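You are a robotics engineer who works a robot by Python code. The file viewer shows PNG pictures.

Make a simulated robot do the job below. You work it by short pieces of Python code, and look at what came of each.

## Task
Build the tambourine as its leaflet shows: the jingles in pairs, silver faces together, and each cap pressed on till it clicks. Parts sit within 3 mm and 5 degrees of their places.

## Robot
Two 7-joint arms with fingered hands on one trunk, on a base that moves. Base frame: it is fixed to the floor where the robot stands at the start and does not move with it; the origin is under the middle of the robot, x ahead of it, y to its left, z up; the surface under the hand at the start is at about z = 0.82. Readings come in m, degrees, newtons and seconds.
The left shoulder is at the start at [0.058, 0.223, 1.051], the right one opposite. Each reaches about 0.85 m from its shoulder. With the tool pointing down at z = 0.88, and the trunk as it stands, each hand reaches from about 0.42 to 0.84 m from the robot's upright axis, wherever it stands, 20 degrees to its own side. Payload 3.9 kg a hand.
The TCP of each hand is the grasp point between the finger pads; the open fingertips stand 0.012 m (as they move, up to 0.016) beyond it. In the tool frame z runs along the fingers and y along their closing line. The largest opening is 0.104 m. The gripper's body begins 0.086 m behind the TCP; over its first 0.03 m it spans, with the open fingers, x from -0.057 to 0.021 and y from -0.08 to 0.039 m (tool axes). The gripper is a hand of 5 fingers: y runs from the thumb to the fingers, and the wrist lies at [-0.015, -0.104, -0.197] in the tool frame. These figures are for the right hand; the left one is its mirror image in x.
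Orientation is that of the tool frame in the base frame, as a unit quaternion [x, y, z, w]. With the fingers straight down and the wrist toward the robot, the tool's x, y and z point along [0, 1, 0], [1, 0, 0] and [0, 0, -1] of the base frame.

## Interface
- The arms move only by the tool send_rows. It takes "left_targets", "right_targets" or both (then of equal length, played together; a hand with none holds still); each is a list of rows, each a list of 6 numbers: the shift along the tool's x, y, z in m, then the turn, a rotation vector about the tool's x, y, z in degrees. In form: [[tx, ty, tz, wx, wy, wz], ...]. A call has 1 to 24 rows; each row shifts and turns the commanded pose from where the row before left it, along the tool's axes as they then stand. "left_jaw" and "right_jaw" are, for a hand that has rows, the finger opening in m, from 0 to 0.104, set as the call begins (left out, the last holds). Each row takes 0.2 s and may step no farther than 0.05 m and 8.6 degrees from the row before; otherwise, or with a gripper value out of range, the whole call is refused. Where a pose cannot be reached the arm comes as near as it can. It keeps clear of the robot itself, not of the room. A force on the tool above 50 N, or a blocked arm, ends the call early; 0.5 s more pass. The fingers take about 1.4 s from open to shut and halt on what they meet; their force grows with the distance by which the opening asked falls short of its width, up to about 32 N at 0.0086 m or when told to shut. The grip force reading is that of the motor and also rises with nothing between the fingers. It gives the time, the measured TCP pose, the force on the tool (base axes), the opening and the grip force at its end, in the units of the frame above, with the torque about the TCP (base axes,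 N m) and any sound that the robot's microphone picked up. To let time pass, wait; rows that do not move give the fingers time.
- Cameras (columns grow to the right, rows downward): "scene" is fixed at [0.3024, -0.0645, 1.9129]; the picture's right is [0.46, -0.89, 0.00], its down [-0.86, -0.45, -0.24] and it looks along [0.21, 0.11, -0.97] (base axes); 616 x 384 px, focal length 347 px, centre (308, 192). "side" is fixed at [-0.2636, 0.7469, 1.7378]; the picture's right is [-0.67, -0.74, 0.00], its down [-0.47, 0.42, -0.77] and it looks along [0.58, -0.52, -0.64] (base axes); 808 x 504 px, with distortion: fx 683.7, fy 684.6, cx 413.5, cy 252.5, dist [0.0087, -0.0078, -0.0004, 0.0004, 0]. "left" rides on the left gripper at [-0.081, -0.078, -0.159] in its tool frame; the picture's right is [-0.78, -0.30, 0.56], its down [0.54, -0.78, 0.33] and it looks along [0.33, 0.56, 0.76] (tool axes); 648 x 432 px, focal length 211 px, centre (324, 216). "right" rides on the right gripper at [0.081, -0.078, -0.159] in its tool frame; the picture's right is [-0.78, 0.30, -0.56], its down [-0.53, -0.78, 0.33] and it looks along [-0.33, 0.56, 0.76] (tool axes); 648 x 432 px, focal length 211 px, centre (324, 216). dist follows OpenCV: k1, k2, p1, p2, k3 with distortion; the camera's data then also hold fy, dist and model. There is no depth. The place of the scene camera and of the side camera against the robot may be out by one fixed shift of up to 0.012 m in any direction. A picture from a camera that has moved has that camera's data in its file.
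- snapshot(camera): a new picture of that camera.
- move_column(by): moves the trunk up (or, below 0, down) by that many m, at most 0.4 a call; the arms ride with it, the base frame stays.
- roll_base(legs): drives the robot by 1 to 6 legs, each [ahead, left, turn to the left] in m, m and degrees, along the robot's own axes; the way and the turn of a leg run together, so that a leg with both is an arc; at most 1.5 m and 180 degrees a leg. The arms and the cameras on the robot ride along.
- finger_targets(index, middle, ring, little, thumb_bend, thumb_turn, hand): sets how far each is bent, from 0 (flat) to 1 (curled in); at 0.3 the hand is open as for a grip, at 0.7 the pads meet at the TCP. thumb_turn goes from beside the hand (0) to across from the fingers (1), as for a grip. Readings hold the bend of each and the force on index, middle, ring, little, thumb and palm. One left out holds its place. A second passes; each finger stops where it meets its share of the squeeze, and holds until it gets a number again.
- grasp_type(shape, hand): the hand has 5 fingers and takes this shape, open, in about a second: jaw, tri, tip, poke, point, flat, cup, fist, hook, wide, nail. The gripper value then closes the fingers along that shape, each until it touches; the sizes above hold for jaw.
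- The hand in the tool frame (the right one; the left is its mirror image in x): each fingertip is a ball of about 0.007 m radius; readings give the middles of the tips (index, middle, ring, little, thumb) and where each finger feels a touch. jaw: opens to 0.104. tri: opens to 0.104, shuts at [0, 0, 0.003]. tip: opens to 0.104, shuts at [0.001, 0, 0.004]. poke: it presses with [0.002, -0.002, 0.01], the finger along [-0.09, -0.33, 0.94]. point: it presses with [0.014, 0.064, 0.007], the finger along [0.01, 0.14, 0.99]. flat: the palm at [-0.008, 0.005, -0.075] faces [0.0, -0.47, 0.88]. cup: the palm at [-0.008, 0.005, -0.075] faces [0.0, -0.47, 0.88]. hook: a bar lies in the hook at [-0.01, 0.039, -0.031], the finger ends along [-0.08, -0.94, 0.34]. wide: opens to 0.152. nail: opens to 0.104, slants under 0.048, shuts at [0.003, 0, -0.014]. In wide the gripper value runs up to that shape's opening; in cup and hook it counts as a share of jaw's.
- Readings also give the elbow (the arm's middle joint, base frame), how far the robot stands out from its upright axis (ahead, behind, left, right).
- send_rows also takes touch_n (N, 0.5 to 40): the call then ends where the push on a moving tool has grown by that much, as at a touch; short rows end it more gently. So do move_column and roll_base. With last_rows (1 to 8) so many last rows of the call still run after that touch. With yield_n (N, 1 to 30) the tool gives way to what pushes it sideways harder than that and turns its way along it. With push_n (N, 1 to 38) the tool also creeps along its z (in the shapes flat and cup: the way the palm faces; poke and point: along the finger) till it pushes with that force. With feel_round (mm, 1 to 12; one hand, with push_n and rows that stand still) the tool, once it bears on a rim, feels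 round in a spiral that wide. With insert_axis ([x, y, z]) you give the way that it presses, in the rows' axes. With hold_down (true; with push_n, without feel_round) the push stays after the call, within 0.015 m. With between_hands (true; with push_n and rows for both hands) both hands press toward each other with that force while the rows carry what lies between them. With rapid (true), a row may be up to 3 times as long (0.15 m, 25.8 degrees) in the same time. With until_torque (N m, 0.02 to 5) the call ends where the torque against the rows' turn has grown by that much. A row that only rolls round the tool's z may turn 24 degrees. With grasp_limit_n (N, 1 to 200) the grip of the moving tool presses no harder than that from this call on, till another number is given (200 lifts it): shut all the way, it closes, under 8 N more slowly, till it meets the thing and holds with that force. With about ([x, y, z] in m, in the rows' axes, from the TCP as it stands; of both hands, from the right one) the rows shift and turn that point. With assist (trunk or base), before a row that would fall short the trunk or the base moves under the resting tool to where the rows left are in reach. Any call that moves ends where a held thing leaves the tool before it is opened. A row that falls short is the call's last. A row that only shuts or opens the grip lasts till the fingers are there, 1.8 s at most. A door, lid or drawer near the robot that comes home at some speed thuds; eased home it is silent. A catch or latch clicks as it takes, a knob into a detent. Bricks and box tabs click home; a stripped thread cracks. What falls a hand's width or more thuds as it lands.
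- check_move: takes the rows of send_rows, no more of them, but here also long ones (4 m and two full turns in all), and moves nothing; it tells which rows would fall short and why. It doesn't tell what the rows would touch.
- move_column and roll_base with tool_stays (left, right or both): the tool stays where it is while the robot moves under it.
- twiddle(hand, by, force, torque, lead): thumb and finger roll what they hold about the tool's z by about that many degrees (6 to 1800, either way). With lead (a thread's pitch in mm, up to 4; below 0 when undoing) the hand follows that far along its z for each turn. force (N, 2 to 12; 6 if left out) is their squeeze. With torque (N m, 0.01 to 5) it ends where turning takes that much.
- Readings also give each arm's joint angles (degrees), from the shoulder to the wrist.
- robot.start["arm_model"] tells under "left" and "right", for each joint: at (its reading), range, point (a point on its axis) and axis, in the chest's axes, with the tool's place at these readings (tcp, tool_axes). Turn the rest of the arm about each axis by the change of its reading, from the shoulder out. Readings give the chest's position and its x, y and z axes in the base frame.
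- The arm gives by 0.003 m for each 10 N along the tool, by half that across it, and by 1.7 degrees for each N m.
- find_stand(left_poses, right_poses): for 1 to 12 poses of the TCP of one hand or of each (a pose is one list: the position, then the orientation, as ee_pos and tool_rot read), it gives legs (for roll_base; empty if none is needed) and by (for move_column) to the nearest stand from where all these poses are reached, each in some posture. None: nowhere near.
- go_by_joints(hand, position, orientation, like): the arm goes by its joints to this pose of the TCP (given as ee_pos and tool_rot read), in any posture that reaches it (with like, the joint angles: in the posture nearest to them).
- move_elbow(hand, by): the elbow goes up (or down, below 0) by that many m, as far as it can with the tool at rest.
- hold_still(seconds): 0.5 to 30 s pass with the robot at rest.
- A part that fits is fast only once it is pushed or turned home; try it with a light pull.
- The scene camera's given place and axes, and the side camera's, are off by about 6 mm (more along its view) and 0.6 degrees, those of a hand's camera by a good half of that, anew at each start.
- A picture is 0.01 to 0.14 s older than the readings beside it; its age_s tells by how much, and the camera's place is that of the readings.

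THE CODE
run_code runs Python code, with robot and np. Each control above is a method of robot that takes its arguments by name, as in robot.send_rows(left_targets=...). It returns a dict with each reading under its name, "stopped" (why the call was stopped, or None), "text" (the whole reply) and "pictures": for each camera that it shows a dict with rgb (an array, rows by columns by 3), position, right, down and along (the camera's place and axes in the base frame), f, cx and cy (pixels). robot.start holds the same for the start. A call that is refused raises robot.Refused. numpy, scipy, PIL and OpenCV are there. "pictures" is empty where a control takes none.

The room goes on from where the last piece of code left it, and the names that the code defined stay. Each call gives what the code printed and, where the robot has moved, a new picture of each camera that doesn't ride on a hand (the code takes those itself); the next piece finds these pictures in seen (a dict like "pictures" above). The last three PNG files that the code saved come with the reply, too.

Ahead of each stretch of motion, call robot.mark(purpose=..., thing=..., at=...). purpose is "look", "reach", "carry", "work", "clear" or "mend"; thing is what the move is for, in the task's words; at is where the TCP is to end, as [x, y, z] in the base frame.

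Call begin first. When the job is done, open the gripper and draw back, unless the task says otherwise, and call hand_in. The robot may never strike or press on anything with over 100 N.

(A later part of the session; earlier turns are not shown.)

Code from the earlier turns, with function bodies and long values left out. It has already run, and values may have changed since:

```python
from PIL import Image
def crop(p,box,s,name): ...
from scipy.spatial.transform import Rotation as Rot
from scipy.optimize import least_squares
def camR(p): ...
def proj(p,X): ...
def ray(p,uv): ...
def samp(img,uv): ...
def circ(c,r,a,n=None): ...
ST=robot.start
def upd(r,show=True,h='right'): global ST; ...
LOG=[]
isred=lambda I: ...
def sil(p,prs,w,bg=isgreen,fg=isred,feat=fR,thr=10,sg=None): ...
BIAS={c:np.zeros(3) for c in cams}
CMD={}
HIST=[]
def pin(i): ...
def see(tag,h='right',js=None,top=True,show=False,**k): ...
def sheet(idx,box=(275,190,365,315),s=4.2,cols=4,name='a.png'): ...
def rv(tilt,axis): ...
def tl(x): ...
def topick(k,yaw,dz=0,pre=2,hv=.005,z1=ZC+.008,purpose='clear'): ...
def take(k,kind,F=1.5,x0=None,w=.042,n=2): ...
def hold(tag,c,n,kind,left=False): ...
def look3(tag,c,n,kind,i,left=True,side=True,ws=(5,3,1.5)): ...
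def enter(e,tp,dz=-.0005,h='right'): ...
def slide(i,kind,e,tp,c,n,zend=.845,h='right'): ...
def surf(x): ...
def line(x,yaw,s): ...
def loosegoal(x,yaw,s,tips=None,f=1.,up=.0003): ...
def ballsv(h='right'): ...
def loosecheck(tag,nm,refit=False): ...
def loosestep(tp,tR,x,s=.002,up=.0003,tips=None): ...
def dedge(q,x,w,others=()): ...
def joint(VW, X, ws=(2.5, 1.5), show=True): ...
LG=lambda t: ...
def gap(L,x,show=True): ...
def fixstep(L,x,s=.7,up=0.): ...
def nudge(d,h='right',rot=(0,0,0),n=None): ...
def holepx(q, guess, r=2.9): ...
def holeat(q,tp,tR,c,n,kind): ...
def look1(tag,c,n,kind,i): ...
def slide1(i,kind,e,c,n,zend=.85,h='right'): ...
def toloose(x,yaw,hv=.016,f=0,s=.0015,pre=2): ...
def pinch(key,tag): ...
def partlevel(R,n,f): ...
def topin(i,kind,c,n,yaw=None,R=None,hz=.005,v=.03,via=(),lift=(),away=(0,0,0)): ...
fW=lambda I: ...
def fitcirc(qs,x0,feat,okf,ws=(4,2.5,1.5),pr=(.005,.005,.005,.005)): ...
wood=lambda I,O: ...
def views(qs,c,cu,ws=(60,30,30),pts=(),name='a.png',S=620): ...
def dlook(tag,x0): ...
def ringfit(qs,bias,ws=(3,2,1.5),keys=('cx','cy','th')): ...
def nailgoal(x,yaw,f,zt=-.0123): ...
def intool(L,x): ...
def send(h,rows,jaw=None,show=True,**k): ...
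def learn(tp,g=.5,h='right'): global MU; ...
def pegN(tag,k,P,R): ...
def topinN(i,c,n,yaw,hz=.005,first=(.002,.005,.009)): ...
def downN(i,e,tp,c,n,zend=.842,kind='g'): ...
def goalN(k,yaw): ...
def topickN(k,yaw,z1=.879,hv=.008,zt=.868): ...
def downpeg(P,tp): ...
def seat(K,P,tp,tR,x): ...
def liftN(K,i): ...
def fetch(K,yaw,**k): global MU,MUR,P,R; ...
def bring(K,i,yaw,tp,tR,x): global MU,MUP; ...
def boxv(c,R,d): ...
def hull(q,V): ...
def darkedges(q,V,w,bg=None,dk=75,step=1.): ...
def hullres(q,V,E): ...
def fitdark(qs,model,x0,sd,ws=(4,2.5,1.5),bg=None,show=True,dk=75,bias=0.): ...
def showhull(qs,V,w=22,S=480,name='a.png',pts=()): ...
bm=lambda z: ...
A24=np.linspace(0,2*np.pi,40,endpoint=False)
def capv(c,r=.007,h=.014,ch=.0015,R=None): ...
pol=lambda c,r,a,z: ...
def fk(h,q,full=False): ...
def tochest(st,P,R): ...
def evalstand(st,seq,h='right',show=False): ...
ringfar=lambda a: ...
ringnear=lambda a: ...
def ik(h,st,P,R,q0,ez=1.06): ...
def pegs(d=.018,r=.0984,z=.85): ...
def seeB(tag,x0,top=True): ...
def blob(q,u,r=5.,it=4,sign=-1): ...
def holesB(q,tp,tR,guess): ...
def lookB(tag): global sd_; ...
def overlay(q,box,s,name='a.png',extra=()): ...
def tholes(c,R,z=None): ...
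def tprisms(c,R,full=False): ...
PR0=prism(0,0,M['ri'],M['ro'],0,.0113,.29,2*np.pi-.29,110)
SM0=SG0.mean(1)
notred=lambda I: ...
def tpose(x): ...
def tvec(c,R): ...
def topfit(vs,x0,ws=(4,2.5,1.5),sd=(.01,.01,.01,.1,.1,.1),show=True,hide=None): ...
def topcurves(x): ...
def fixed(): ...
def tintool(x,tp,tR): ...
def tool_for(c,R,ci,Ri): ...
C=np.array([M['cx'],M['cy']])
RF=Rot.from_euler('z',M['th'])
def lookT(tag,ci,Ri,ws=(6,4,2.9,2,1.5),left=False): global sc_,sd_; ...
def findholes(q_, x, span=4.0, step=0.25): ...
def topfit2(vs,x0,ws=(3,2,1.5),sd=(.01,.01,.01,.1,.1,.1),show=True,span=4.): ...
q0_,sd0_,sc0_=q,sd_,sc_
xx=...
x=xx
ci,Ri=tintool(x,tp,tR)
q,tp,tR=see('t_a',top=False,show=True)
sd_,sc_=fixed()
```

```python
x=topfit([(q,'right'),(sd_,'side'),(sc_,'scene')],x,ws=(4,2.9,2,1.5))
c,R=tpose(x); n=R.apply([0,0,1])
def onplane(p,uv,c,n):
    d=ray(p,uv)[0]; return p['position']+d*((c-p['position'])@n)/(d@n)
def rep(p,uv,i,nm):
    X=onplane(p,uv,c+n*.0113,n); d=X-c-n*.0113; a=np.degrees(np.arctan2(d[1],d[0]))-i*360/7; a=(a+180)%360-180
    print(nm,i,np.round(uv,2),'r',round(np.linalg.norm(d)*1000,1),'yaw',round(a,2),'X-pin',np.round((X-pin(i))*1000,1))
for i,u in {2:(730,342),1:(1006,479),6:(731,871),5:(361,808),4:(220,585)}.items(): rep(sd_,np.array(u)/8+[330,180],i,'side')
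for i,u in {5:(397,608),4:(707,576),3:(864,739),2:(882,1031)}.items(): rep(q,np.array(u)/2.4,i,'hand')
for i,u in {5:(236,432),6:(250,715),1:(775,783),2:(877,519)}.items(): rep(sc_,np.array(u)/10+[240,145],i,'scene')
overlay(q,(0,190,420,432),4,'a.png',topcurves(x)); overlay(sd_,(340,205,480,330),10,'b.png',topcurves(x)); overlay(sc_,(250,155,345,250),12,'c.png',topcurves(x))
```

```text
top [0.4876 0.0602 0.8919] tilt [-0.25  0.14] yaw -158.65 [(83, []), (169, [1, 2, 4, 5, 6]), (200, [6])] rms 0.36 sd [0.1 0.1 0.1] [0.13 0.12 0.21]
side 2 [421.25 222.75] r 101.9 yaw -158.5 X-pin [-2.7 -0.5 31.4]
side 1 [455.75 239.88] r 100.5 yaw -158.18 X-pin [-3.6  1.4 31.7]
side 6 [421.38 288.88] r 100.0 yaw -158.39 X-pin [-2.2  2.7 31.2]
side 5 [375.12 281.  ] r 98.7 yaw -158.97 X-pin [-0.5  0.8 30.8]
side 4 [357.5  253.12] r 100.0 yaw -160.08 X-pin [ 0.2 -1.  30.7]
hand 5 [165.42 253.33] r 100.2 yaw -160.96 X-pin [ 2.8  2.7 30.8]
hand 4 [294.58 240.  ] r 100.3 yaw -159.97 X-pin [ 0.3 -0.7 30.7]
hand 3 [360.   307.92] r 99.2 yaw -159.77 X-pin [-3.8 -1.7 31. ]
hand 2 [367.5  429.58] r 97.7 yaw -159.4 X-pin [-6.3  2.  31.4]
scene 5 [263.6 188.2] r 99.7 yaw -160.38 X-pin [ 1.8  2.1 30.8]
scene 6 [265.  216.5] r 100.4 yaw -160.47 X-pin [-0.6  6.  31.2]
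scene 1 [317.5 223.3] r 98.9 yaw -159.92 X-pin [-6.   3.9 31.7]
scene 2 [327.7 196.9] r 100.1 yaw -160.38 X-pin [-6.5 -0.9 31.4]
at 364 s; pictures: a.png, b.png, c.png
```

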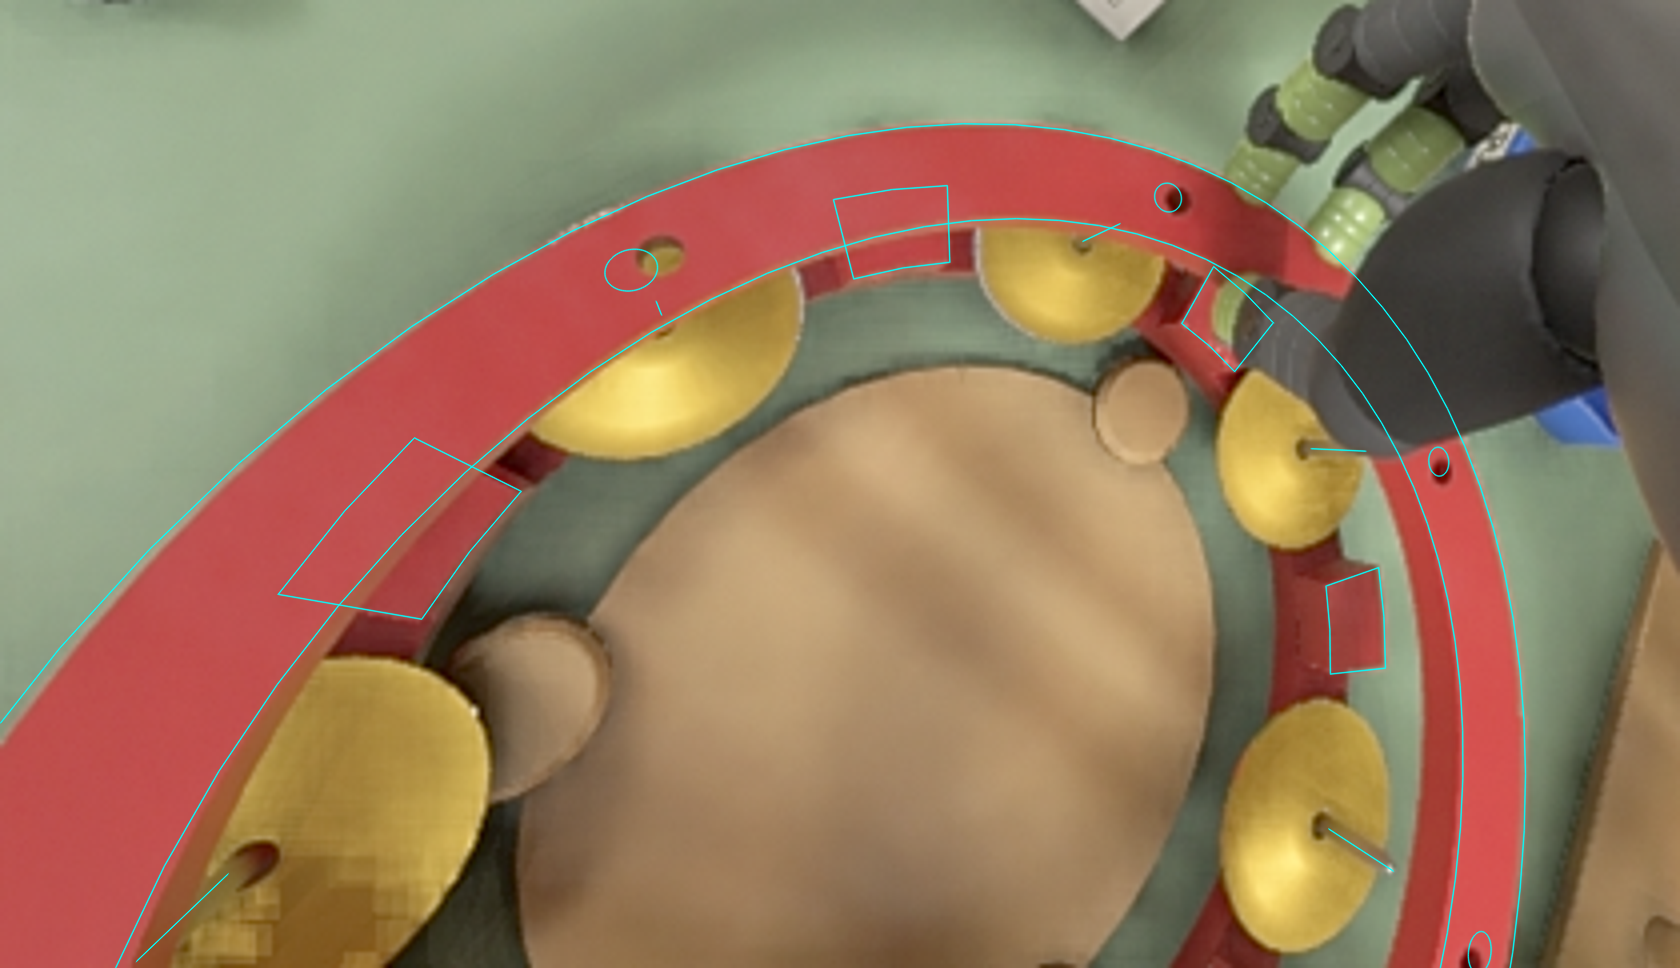

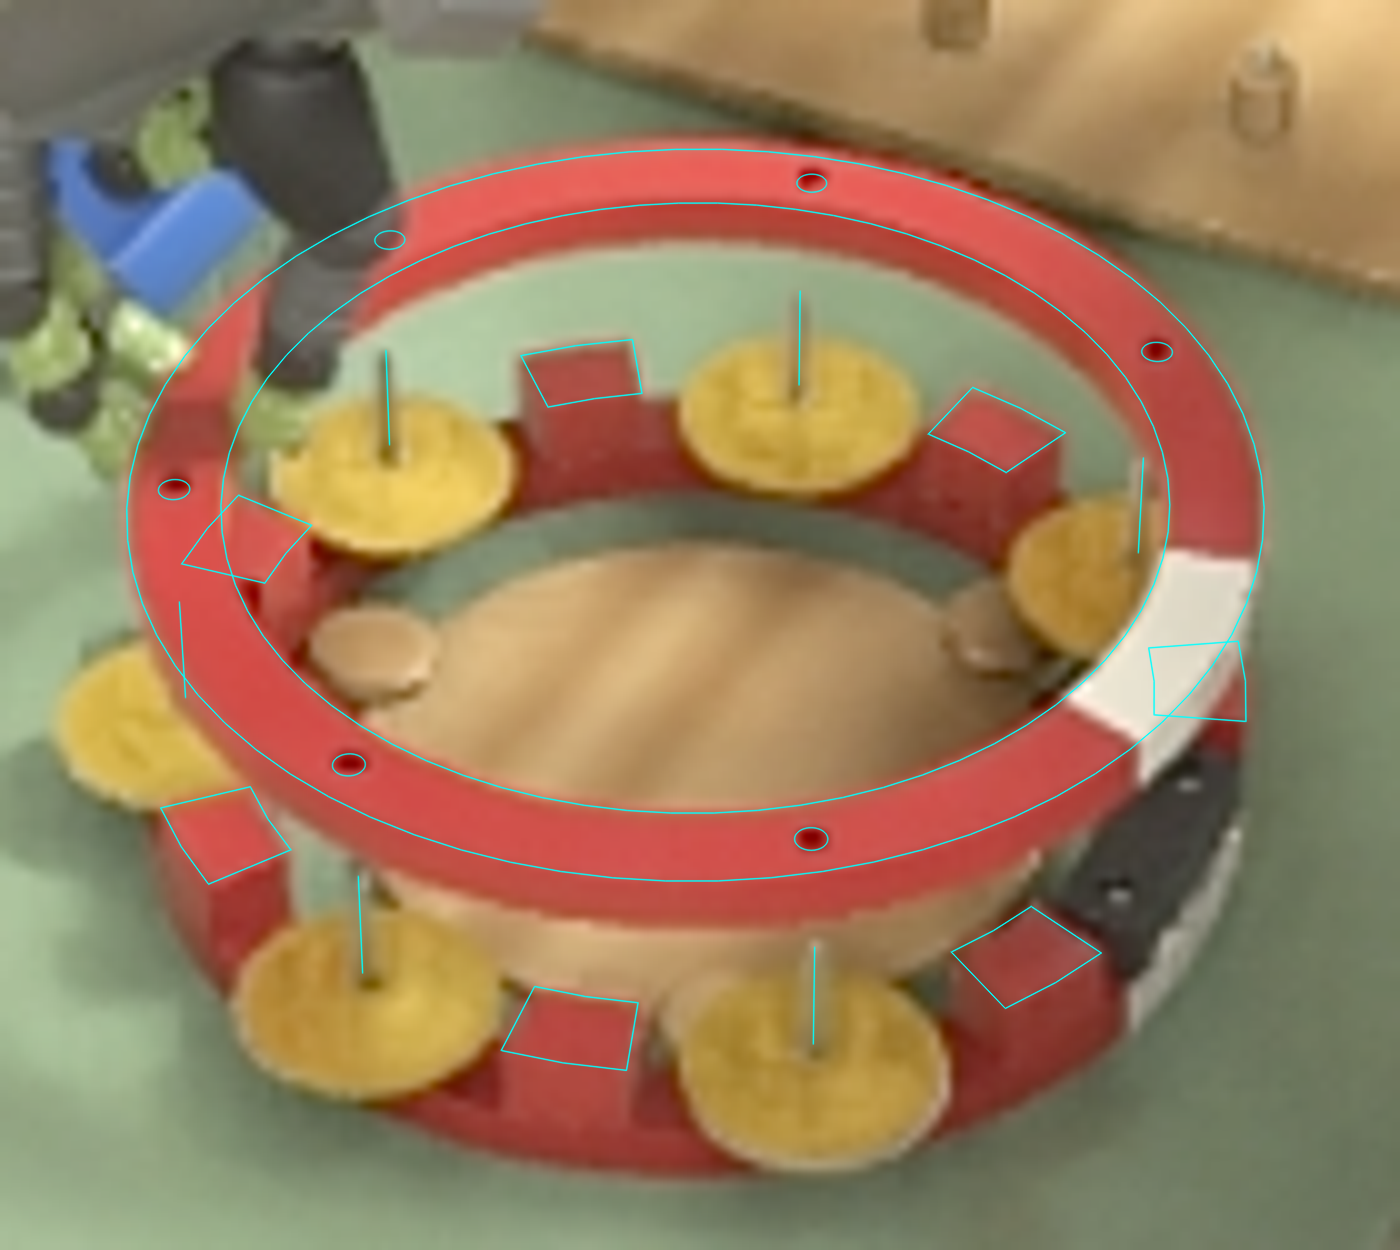

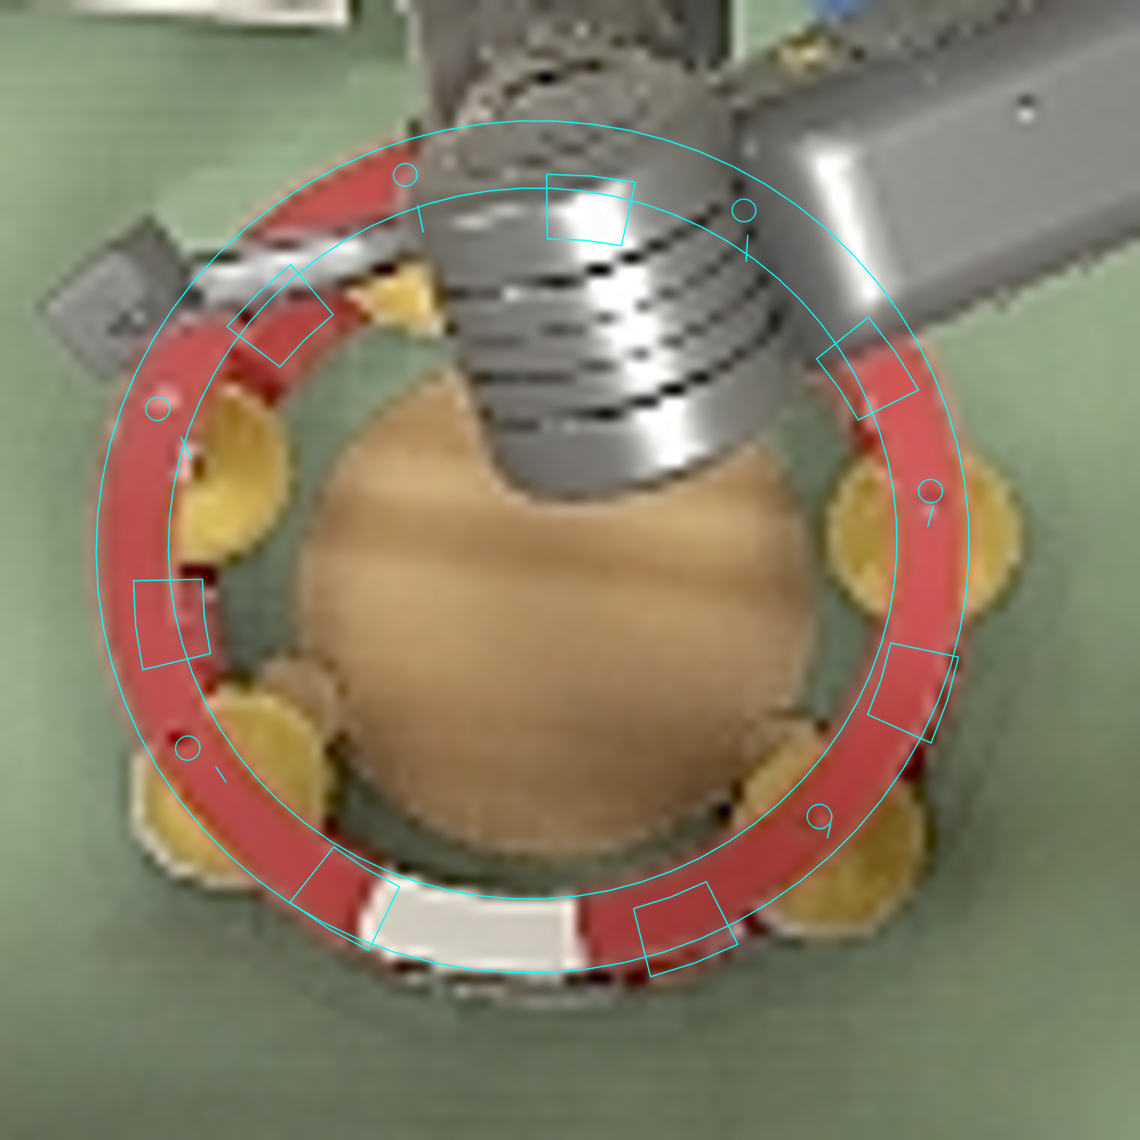

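```python
x0=x.copy(); x0[5]=np.radians(-160.3)
xa=topfit2([(q,'right')],x0); xb=topfit2([(q,'right'),(sc_,'scene')],x0); xc=topfit2([(sd_,'side'),(sc_,'scene')],x0); xd=topfit2([(sd_,'side')],x0)
overlay(q,(230,220,400,432),6,'a.png',topcurves(xb)); crop(sd_,(340,205,480,330),10,'b.png')
Image.fromarray(sd_['rgb']).crop((345,210,475,325)).resize((130*12,115*12),Image.NEAREST).save('c.png')
```

```text
top ['right'] [0.4881 0.061  0.8887] tilt [-0.84 -1.41] yaw -160.78 [(91, {3: [-0.1, -0.1], 4: [0.3, 0.1], 5: [0.1, 0.4]})] sd [0.1 0.2 0.4] [0.23 0.35 0.12]
top ['right', 'scene'] [0.4882 0.0609 0.8891] tilt [-0.64 -1.1 ] yaw -160.68 [(92, {3: [-0.1, -0.0], 4: [0.1, 0.0], 5: [0.0, 0.2]}), (201, {})] sd [0.1 0.1 0.3] [0.19 0.27 0.1 ]
top ['side', 'scene'] [0.4876 0.0602 0.8928] tilt [-0.2  -0.53] yaw -158.6 [(169, {4: [-0.7, -3.0], 5: [0.3, -0.0], 6: [-0.0, -0.6]}), (204, {})] sd [0.2 0.2 0.2] [0.14 0.16 0.2 ]
top ['side'] [0.4898 0.058  0.8903] tilt [-0.28 -0.7 ] yaw -158.73 [(171, {4: [-0.9, -2.8], 5: [0.1, 0.0], 6: [0.0, -0.7]})] sd [1.4 1.3 1.6] [0.18 0.18 0.2 ]
at 364 s; pictures: a.png, b.png, c.png
```

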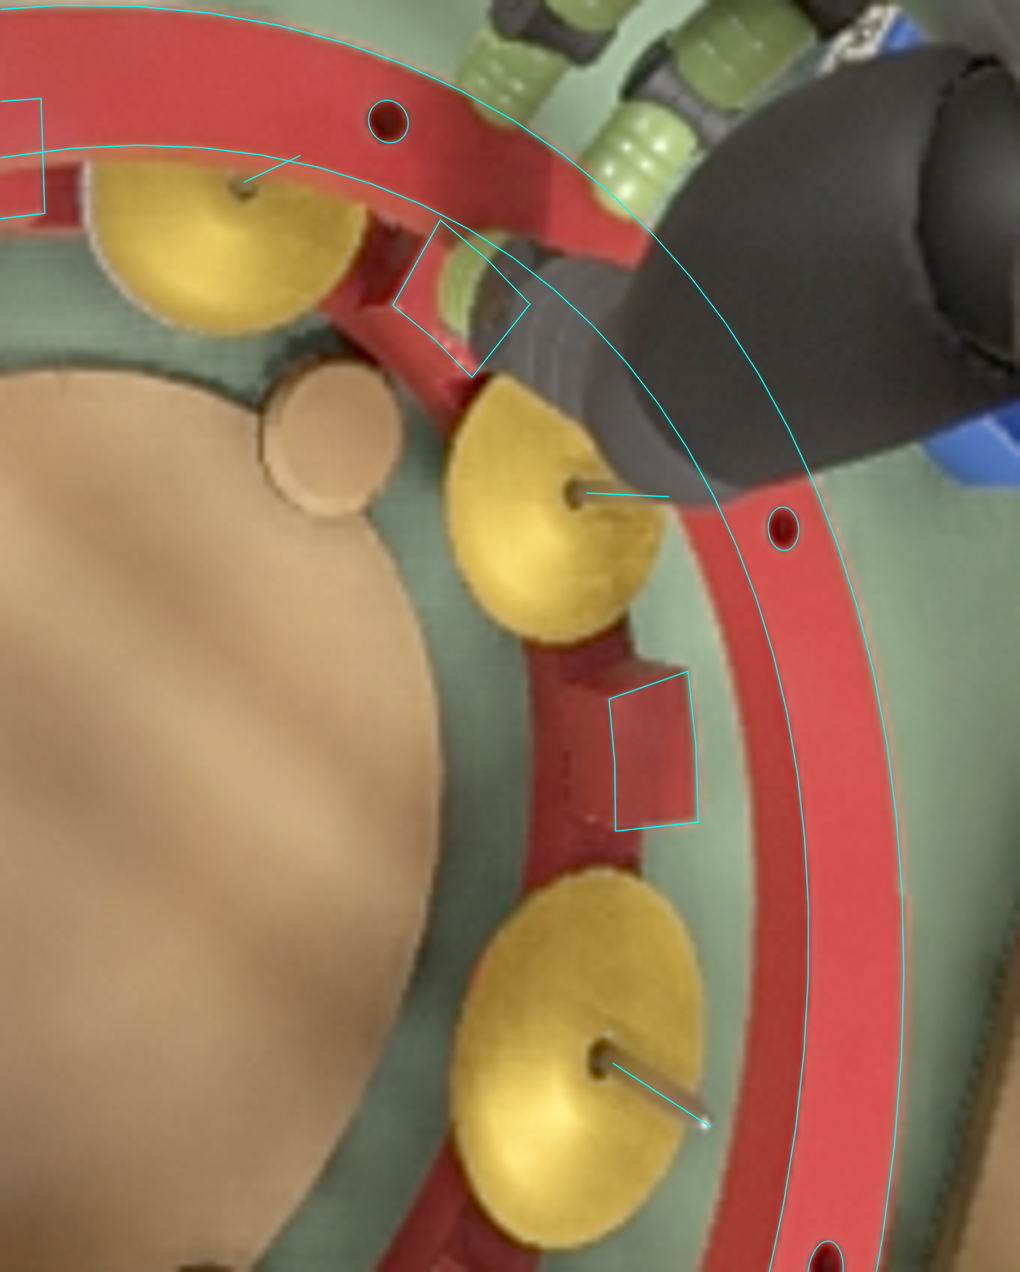

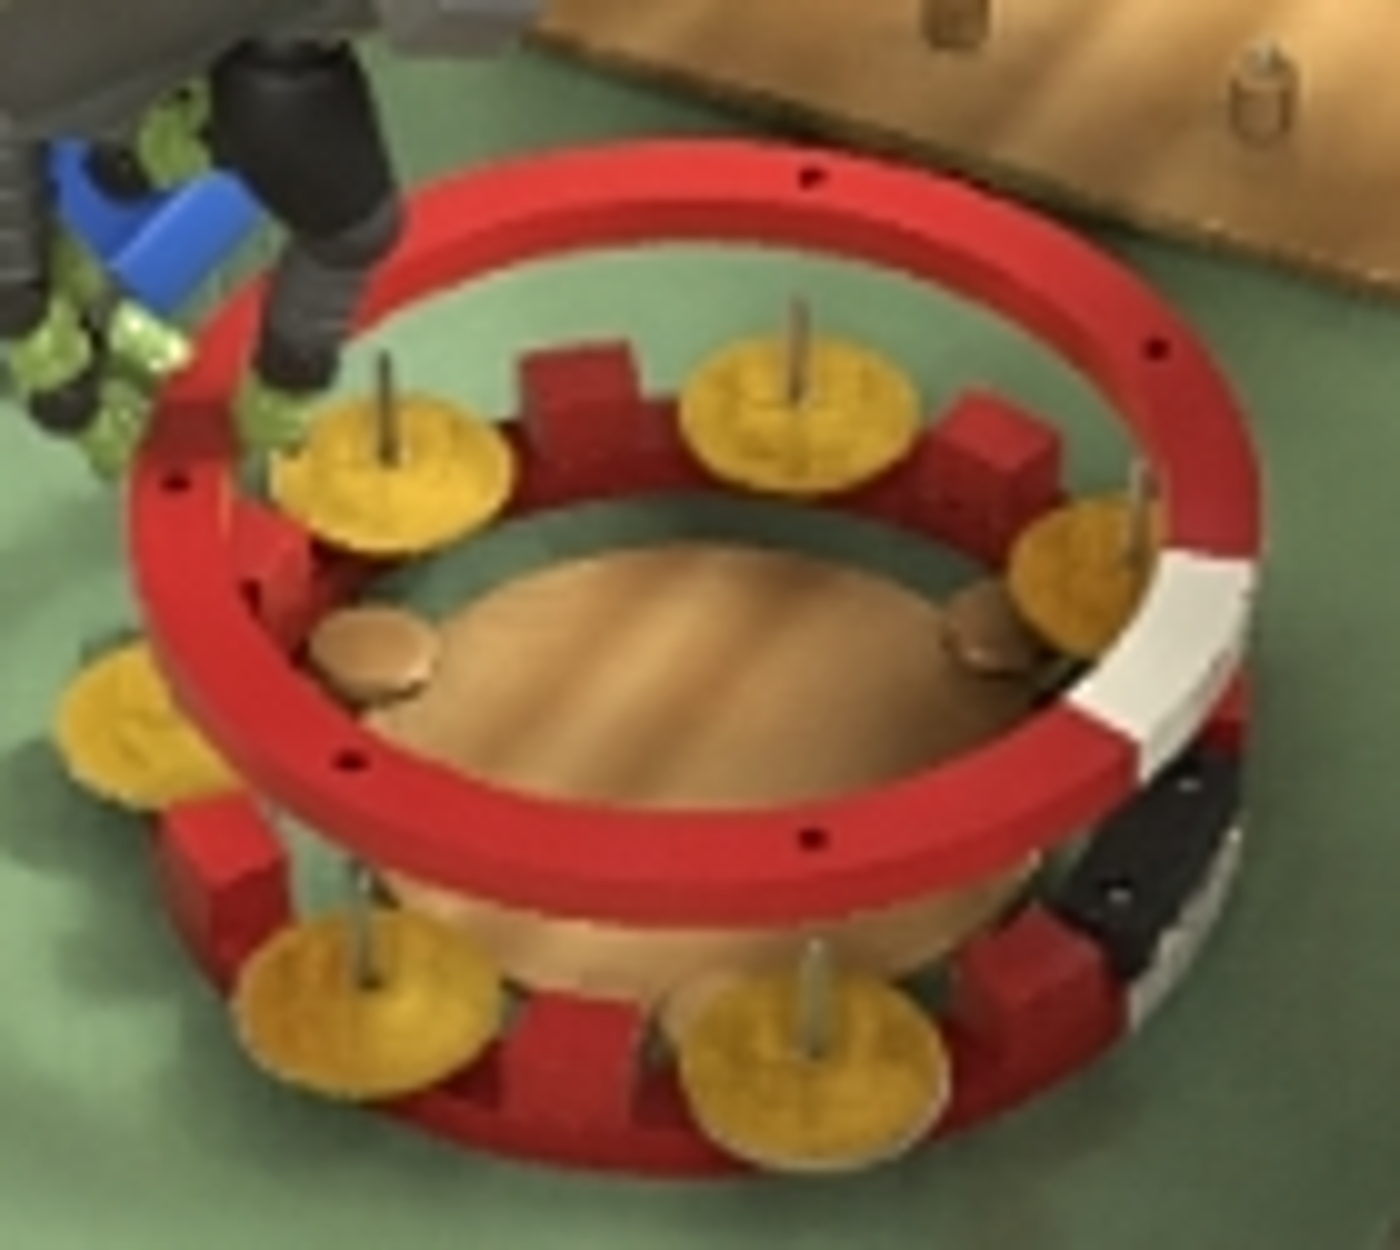

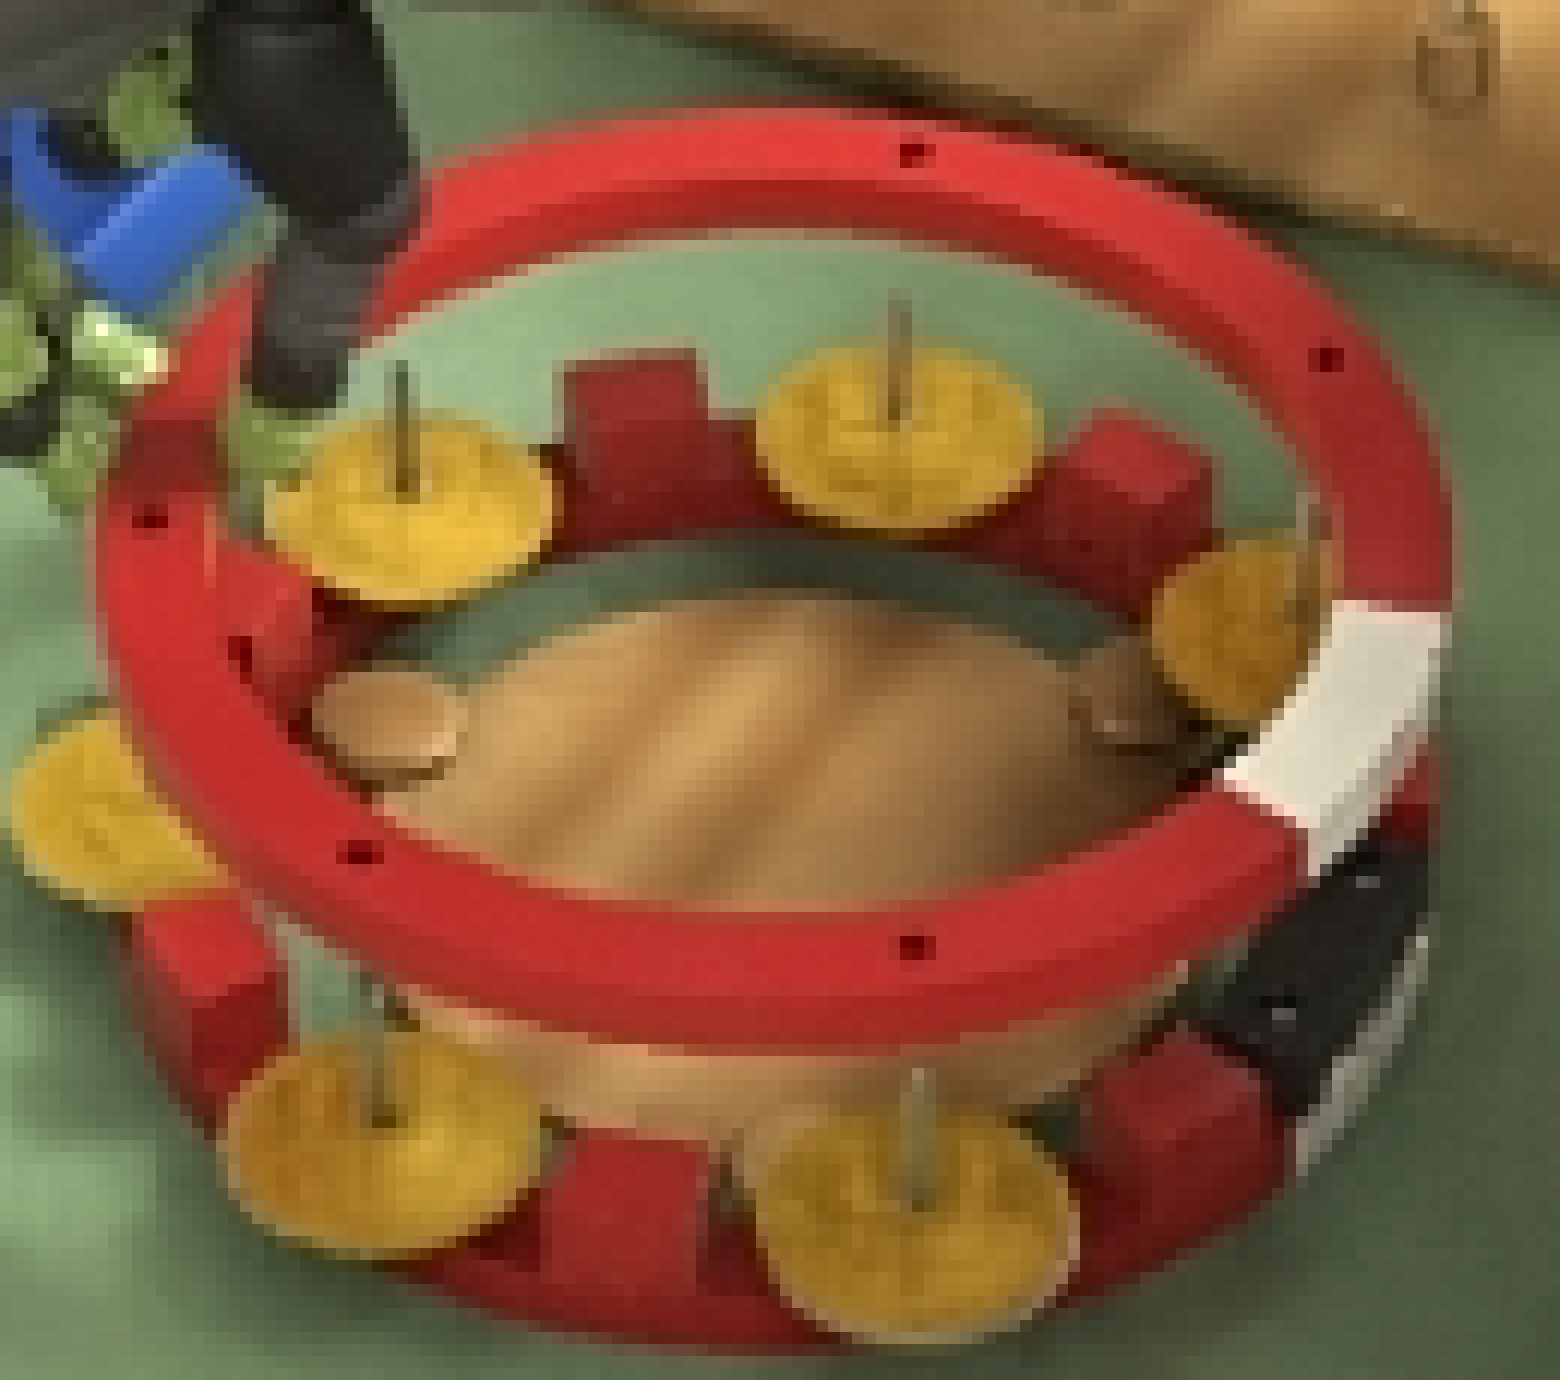

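```python
print([(k,v) for k,v in sd_.items() if k!='rgb']); print(sc_.get('age_s'),q.get('age_s'))
c,R=tpose(xc); n=R.apply([0,0,1])
def ang(p,uv):
    X=onplane(p,uv,c+n*.0113,n); d=X-c; return round(np.degrees(np.arctan2(d[1],d[0])),2),round(np.hypot(*d[:2])*1000,1)
print('side',[ang(sd_,np.array(u)/10+[340,205]) for u in [(1165,550),(1252,562),(1072,705),(1138,741)]])
print('scene',[ang(sc_,np.array(u)/12+[250,155]) for u in [(383,875),(358,935),(577,900),(586,970)]])
for h in HIST[-3:]: print(np.round(np.array(h['rows'])[-4:],4),np.round(h['cmd'][0],4),np.round(h['read'][0],4))
print([l['tag'] for l in LOG[-12:]]); print(ST['text'])
```

```text
[('position', array([-0.2588,  0.735 ,  1.7429])), ('right', array([-0.6745, -0.7383,  0.0027])), ('down', array([-0.473 ,  0.4293, -0.7694])), ('along', array([ 0.5668, -0.5202, -0.6388])), ('f', 683.7), ('cx', 413.5), ('cy', 252.5), ('fy', 684.6), ('dist', array([ 0.0087, -0.0078, -0.0004,  0.0004,  0.    ])), ('model', 'radial'), ('age_s', 0.108)]
0.05 0.038
side [(np.float64(-143.46), np.float64(90.8)), (np.float64(-143.54), np.float64(107.5)), (np.float64(-173.67), np.float64(92.9)), (np.float64(-173.44), np.float64(108.2))]
scene [(np.float64(-175.33), np.float64(92.1)), (np.float64(-175.16), np.float64(107.9)), (np.float64(-145.15), np.float64(91.7)), (np.float64(-145.09), np.float64(108.9))]
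[[0. 0. 0. 0. 0. 0.]] [ 0.8678 -0.1     0.8354] [ 0.8671 -0.1005  0.8327]
[[-0.      0.0002 -0.005   0.      0.      0.    ]
 [-0.      0.0003 -0.006   0.      0.      0.    ]
 [-0.      0.0002 -0.005   0.      0.      0.    ]
 [-0.      0.0001 -0.003   0.      0.      0.    ]] [ 0.8678 -0.1     0.8604] [ 0.8691 -0.0999  0.8585]
[[ 0.0124 -0.0059  0.0005 -0.0103  0.1218  3.4784]
 [ 0.009  -0.0052  0.0004 -0.0078  0.0913  2.6088]
 [ 0.0059 -0.0039  0.0003 -0.0052  0.0609  1.7392]
 [ 0.0029 -0.0021  0.0001 -0.0026  0.0304  0.8696]] [0.5748 0.1125 0.9009] [0.5742 0.1123 0.8976]
['Bk1', 'Bk2', 'Bk3', 'Bk4', 'T1', 'T2', 'T3', 'T4', 'T5', 'T6', 'T7', 't_a']
clock: 364.1
left_ee_pos: [0.0846, 0.3318, 0.943]
left_tool_rot: [0.695, 0.719, -0.002, -0.002]
left_ft_force: [0.0, 0.4, -0.1]
left_ft_torque: [0.02, -0.01, -0.02]
left_gripper_width: 0.044
left_grasp_force: 0.0
left_shape: tri
left_bend: [0.53, 0.54, 0.95, 0.96, 0.53, 1.0]
left_finger forces: [0.0, 0.0, 0.1, 0.0, 0.0, 0.0]
left_fingertips: [[-0.0078, 0.0289, 0.0042], [0.0088, 0.0294, 0.0037], [0.0251, -0.0063, -0.0552], [0.0371, -0.0082, -0.0617], [-0.0003, -0.0306, 0.0027]]
left_joint angles: [68.8, 96.4, -46.2, 111.4, 120.8, -72.3, -39.4]
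left_elbow: [-0.2349, 0.1364, 1.0795]
right_ee_pos: [0.5742, 0.1123, 0.8976]
right_tool_rot: [0.46, 0.888, -0.017, -0.009]
right_ft_force: [-0.3, 0.7, -0.3]
right_ft_torque: [0.02, -0.08, -0.07]
right_gripper_width: 0.0103
right_grasp_force: 32.1
right_shape: tri
right_bend: [0.66, 0.69, 1.0, 1.0, 0.63, 1.0]
right_finger forces: [13.5, 13.5, 0.0, 0.0, 28.0, 0.1]
right_fingertips: [[0.0101, 0.0122, 0.0024], [-0.0137, 0.0094, 0.003], [-0.0249, -0.0041, -0.0652], [-0.0373, -0.005, -0.0711], [0.0007, -0.015, 0.0025]]
right_touch: [[0.01, 0.008, 0.0042], [-0.0137, 0.0057, 0.0027], -, -, [0.0, -0.0112, 0.002]]
right_joint angles: [101.9, 40.0, -84.2, 124.6, 61.8, -103.8, 101.3]
right_elbow: [0.7278, -0.1558, 1.069]
right joints allow a turn about the tool's z of: [110.0, -250.0]
trunk travel left (down, up): [-0.181, 0.211]
robot x, y, heading: [0.2059, -0.199, 57.2]
stands out: [0.507, 0.422, 0.614, 0.482]
chest position: [0.2142, -0.1841, 1.0629]
chest axes: [[0.5347, 0.8299, -0.1595], [-0.8407, 0.5414, -0.0012], [0.0854, 0.1347, 0.9872]]
at 364 s; pictures: none, as the robot has not moved
```

```python
r=upd(robot.hold_still(seconds=1.0),True,'right')
q,tp,tR=see('t_b',top=False,show=True); sd_,sc_=fixed(); print(q['age_s'],sd_['age_s'],sc_['age_s'],tp)
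x0=xb.copy()
xa=topfit2([(q,'right')],x0,ws=(5,3,2,1.5)); xc=topfit2([(sd_,'side'),(sc_,'scene')],x0,ws=(3,3,2,1.5)); x=topfit2([(q,'right'),(sd_,'side'),(sc_,'scene')],xa)
ci,Ri=tintool(x,tp,tR)
overlay(q,(0,190,420,432),4,'a.png',topcurves(x)); overlay(sd_,(340,205,480,330),10,'b.png',topcurves(x)); overlay(sc_,(250,155,345,250),12,'c.png',topcurves(x)); print(ST['right_fingertips'])
```

```text
t 365.1 stop None pos [0.5742 0.1123 0.8973] F [-0.4, -0.4, -0.6] w 0.0109 g 32.0 ff [16.5, 11.8, 0.0, 0.1, 27.8, 0.1] q [101.8, 39.9, -84.2, 124.7, 61.7, -103.9, 101.3]
locate n 33 rms 0.18 {'ring': 33} cam shift [ 0.5 -0.9  0. ] turn [-0.11 -0.01  0.1 ]
0.035 0.105 0.047 [0.5743 0.1115 0.8981]
top ['right'] [0.4843 0.0696 0.8899] tilt [-3.11 -1.43] yaw -166.87 [(94, {3: [-0.2, -0.1], 4: [0.3, 0.0], 5: [0.0, 0.3]})] sd [0.1 0.2 0.3] [0.27 0.32 0.13]
top ['side', 'scene'] [0.484  0.0699 0.8902] tilt [-3.14 -1.47] yaw -161.1 [(174, {}), (185, {})] sd [0.2 0.2 0.2] [0.17 0.19 3.89]
top ['right', 'side', 'scene'] [0.4843 0.0696 0.8899] tilt [-3.1  -1.44] yaw -166.87 [(94, {3: [-0.2, -0.1], 4: [0.3, -0.0], 5: [0.1, 0.3]}), (176, {5: [0.1, -0.1], 6: [0.0, -0.4]}), (182, {6: [0.2, -0.2]})] sd [0.1 0.1 0.1] [0.11 0.12 0.07]
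  in tool [ 17.9 -97.3  11.7] normal [ 0.0549 -0.0261 -0.9982] white at -67.79
[[0.0064, 0.0129, 0.0034], [-0.014, 0.0094, 0.0027], [-0.0249, -0.0041, -0.0652], [-0.0373, -0.005, -0.0711], [0.0013, -0.0149, 0.0012]]
at 365 s; pictures: scene, side, a.png, b.png, c.png
```

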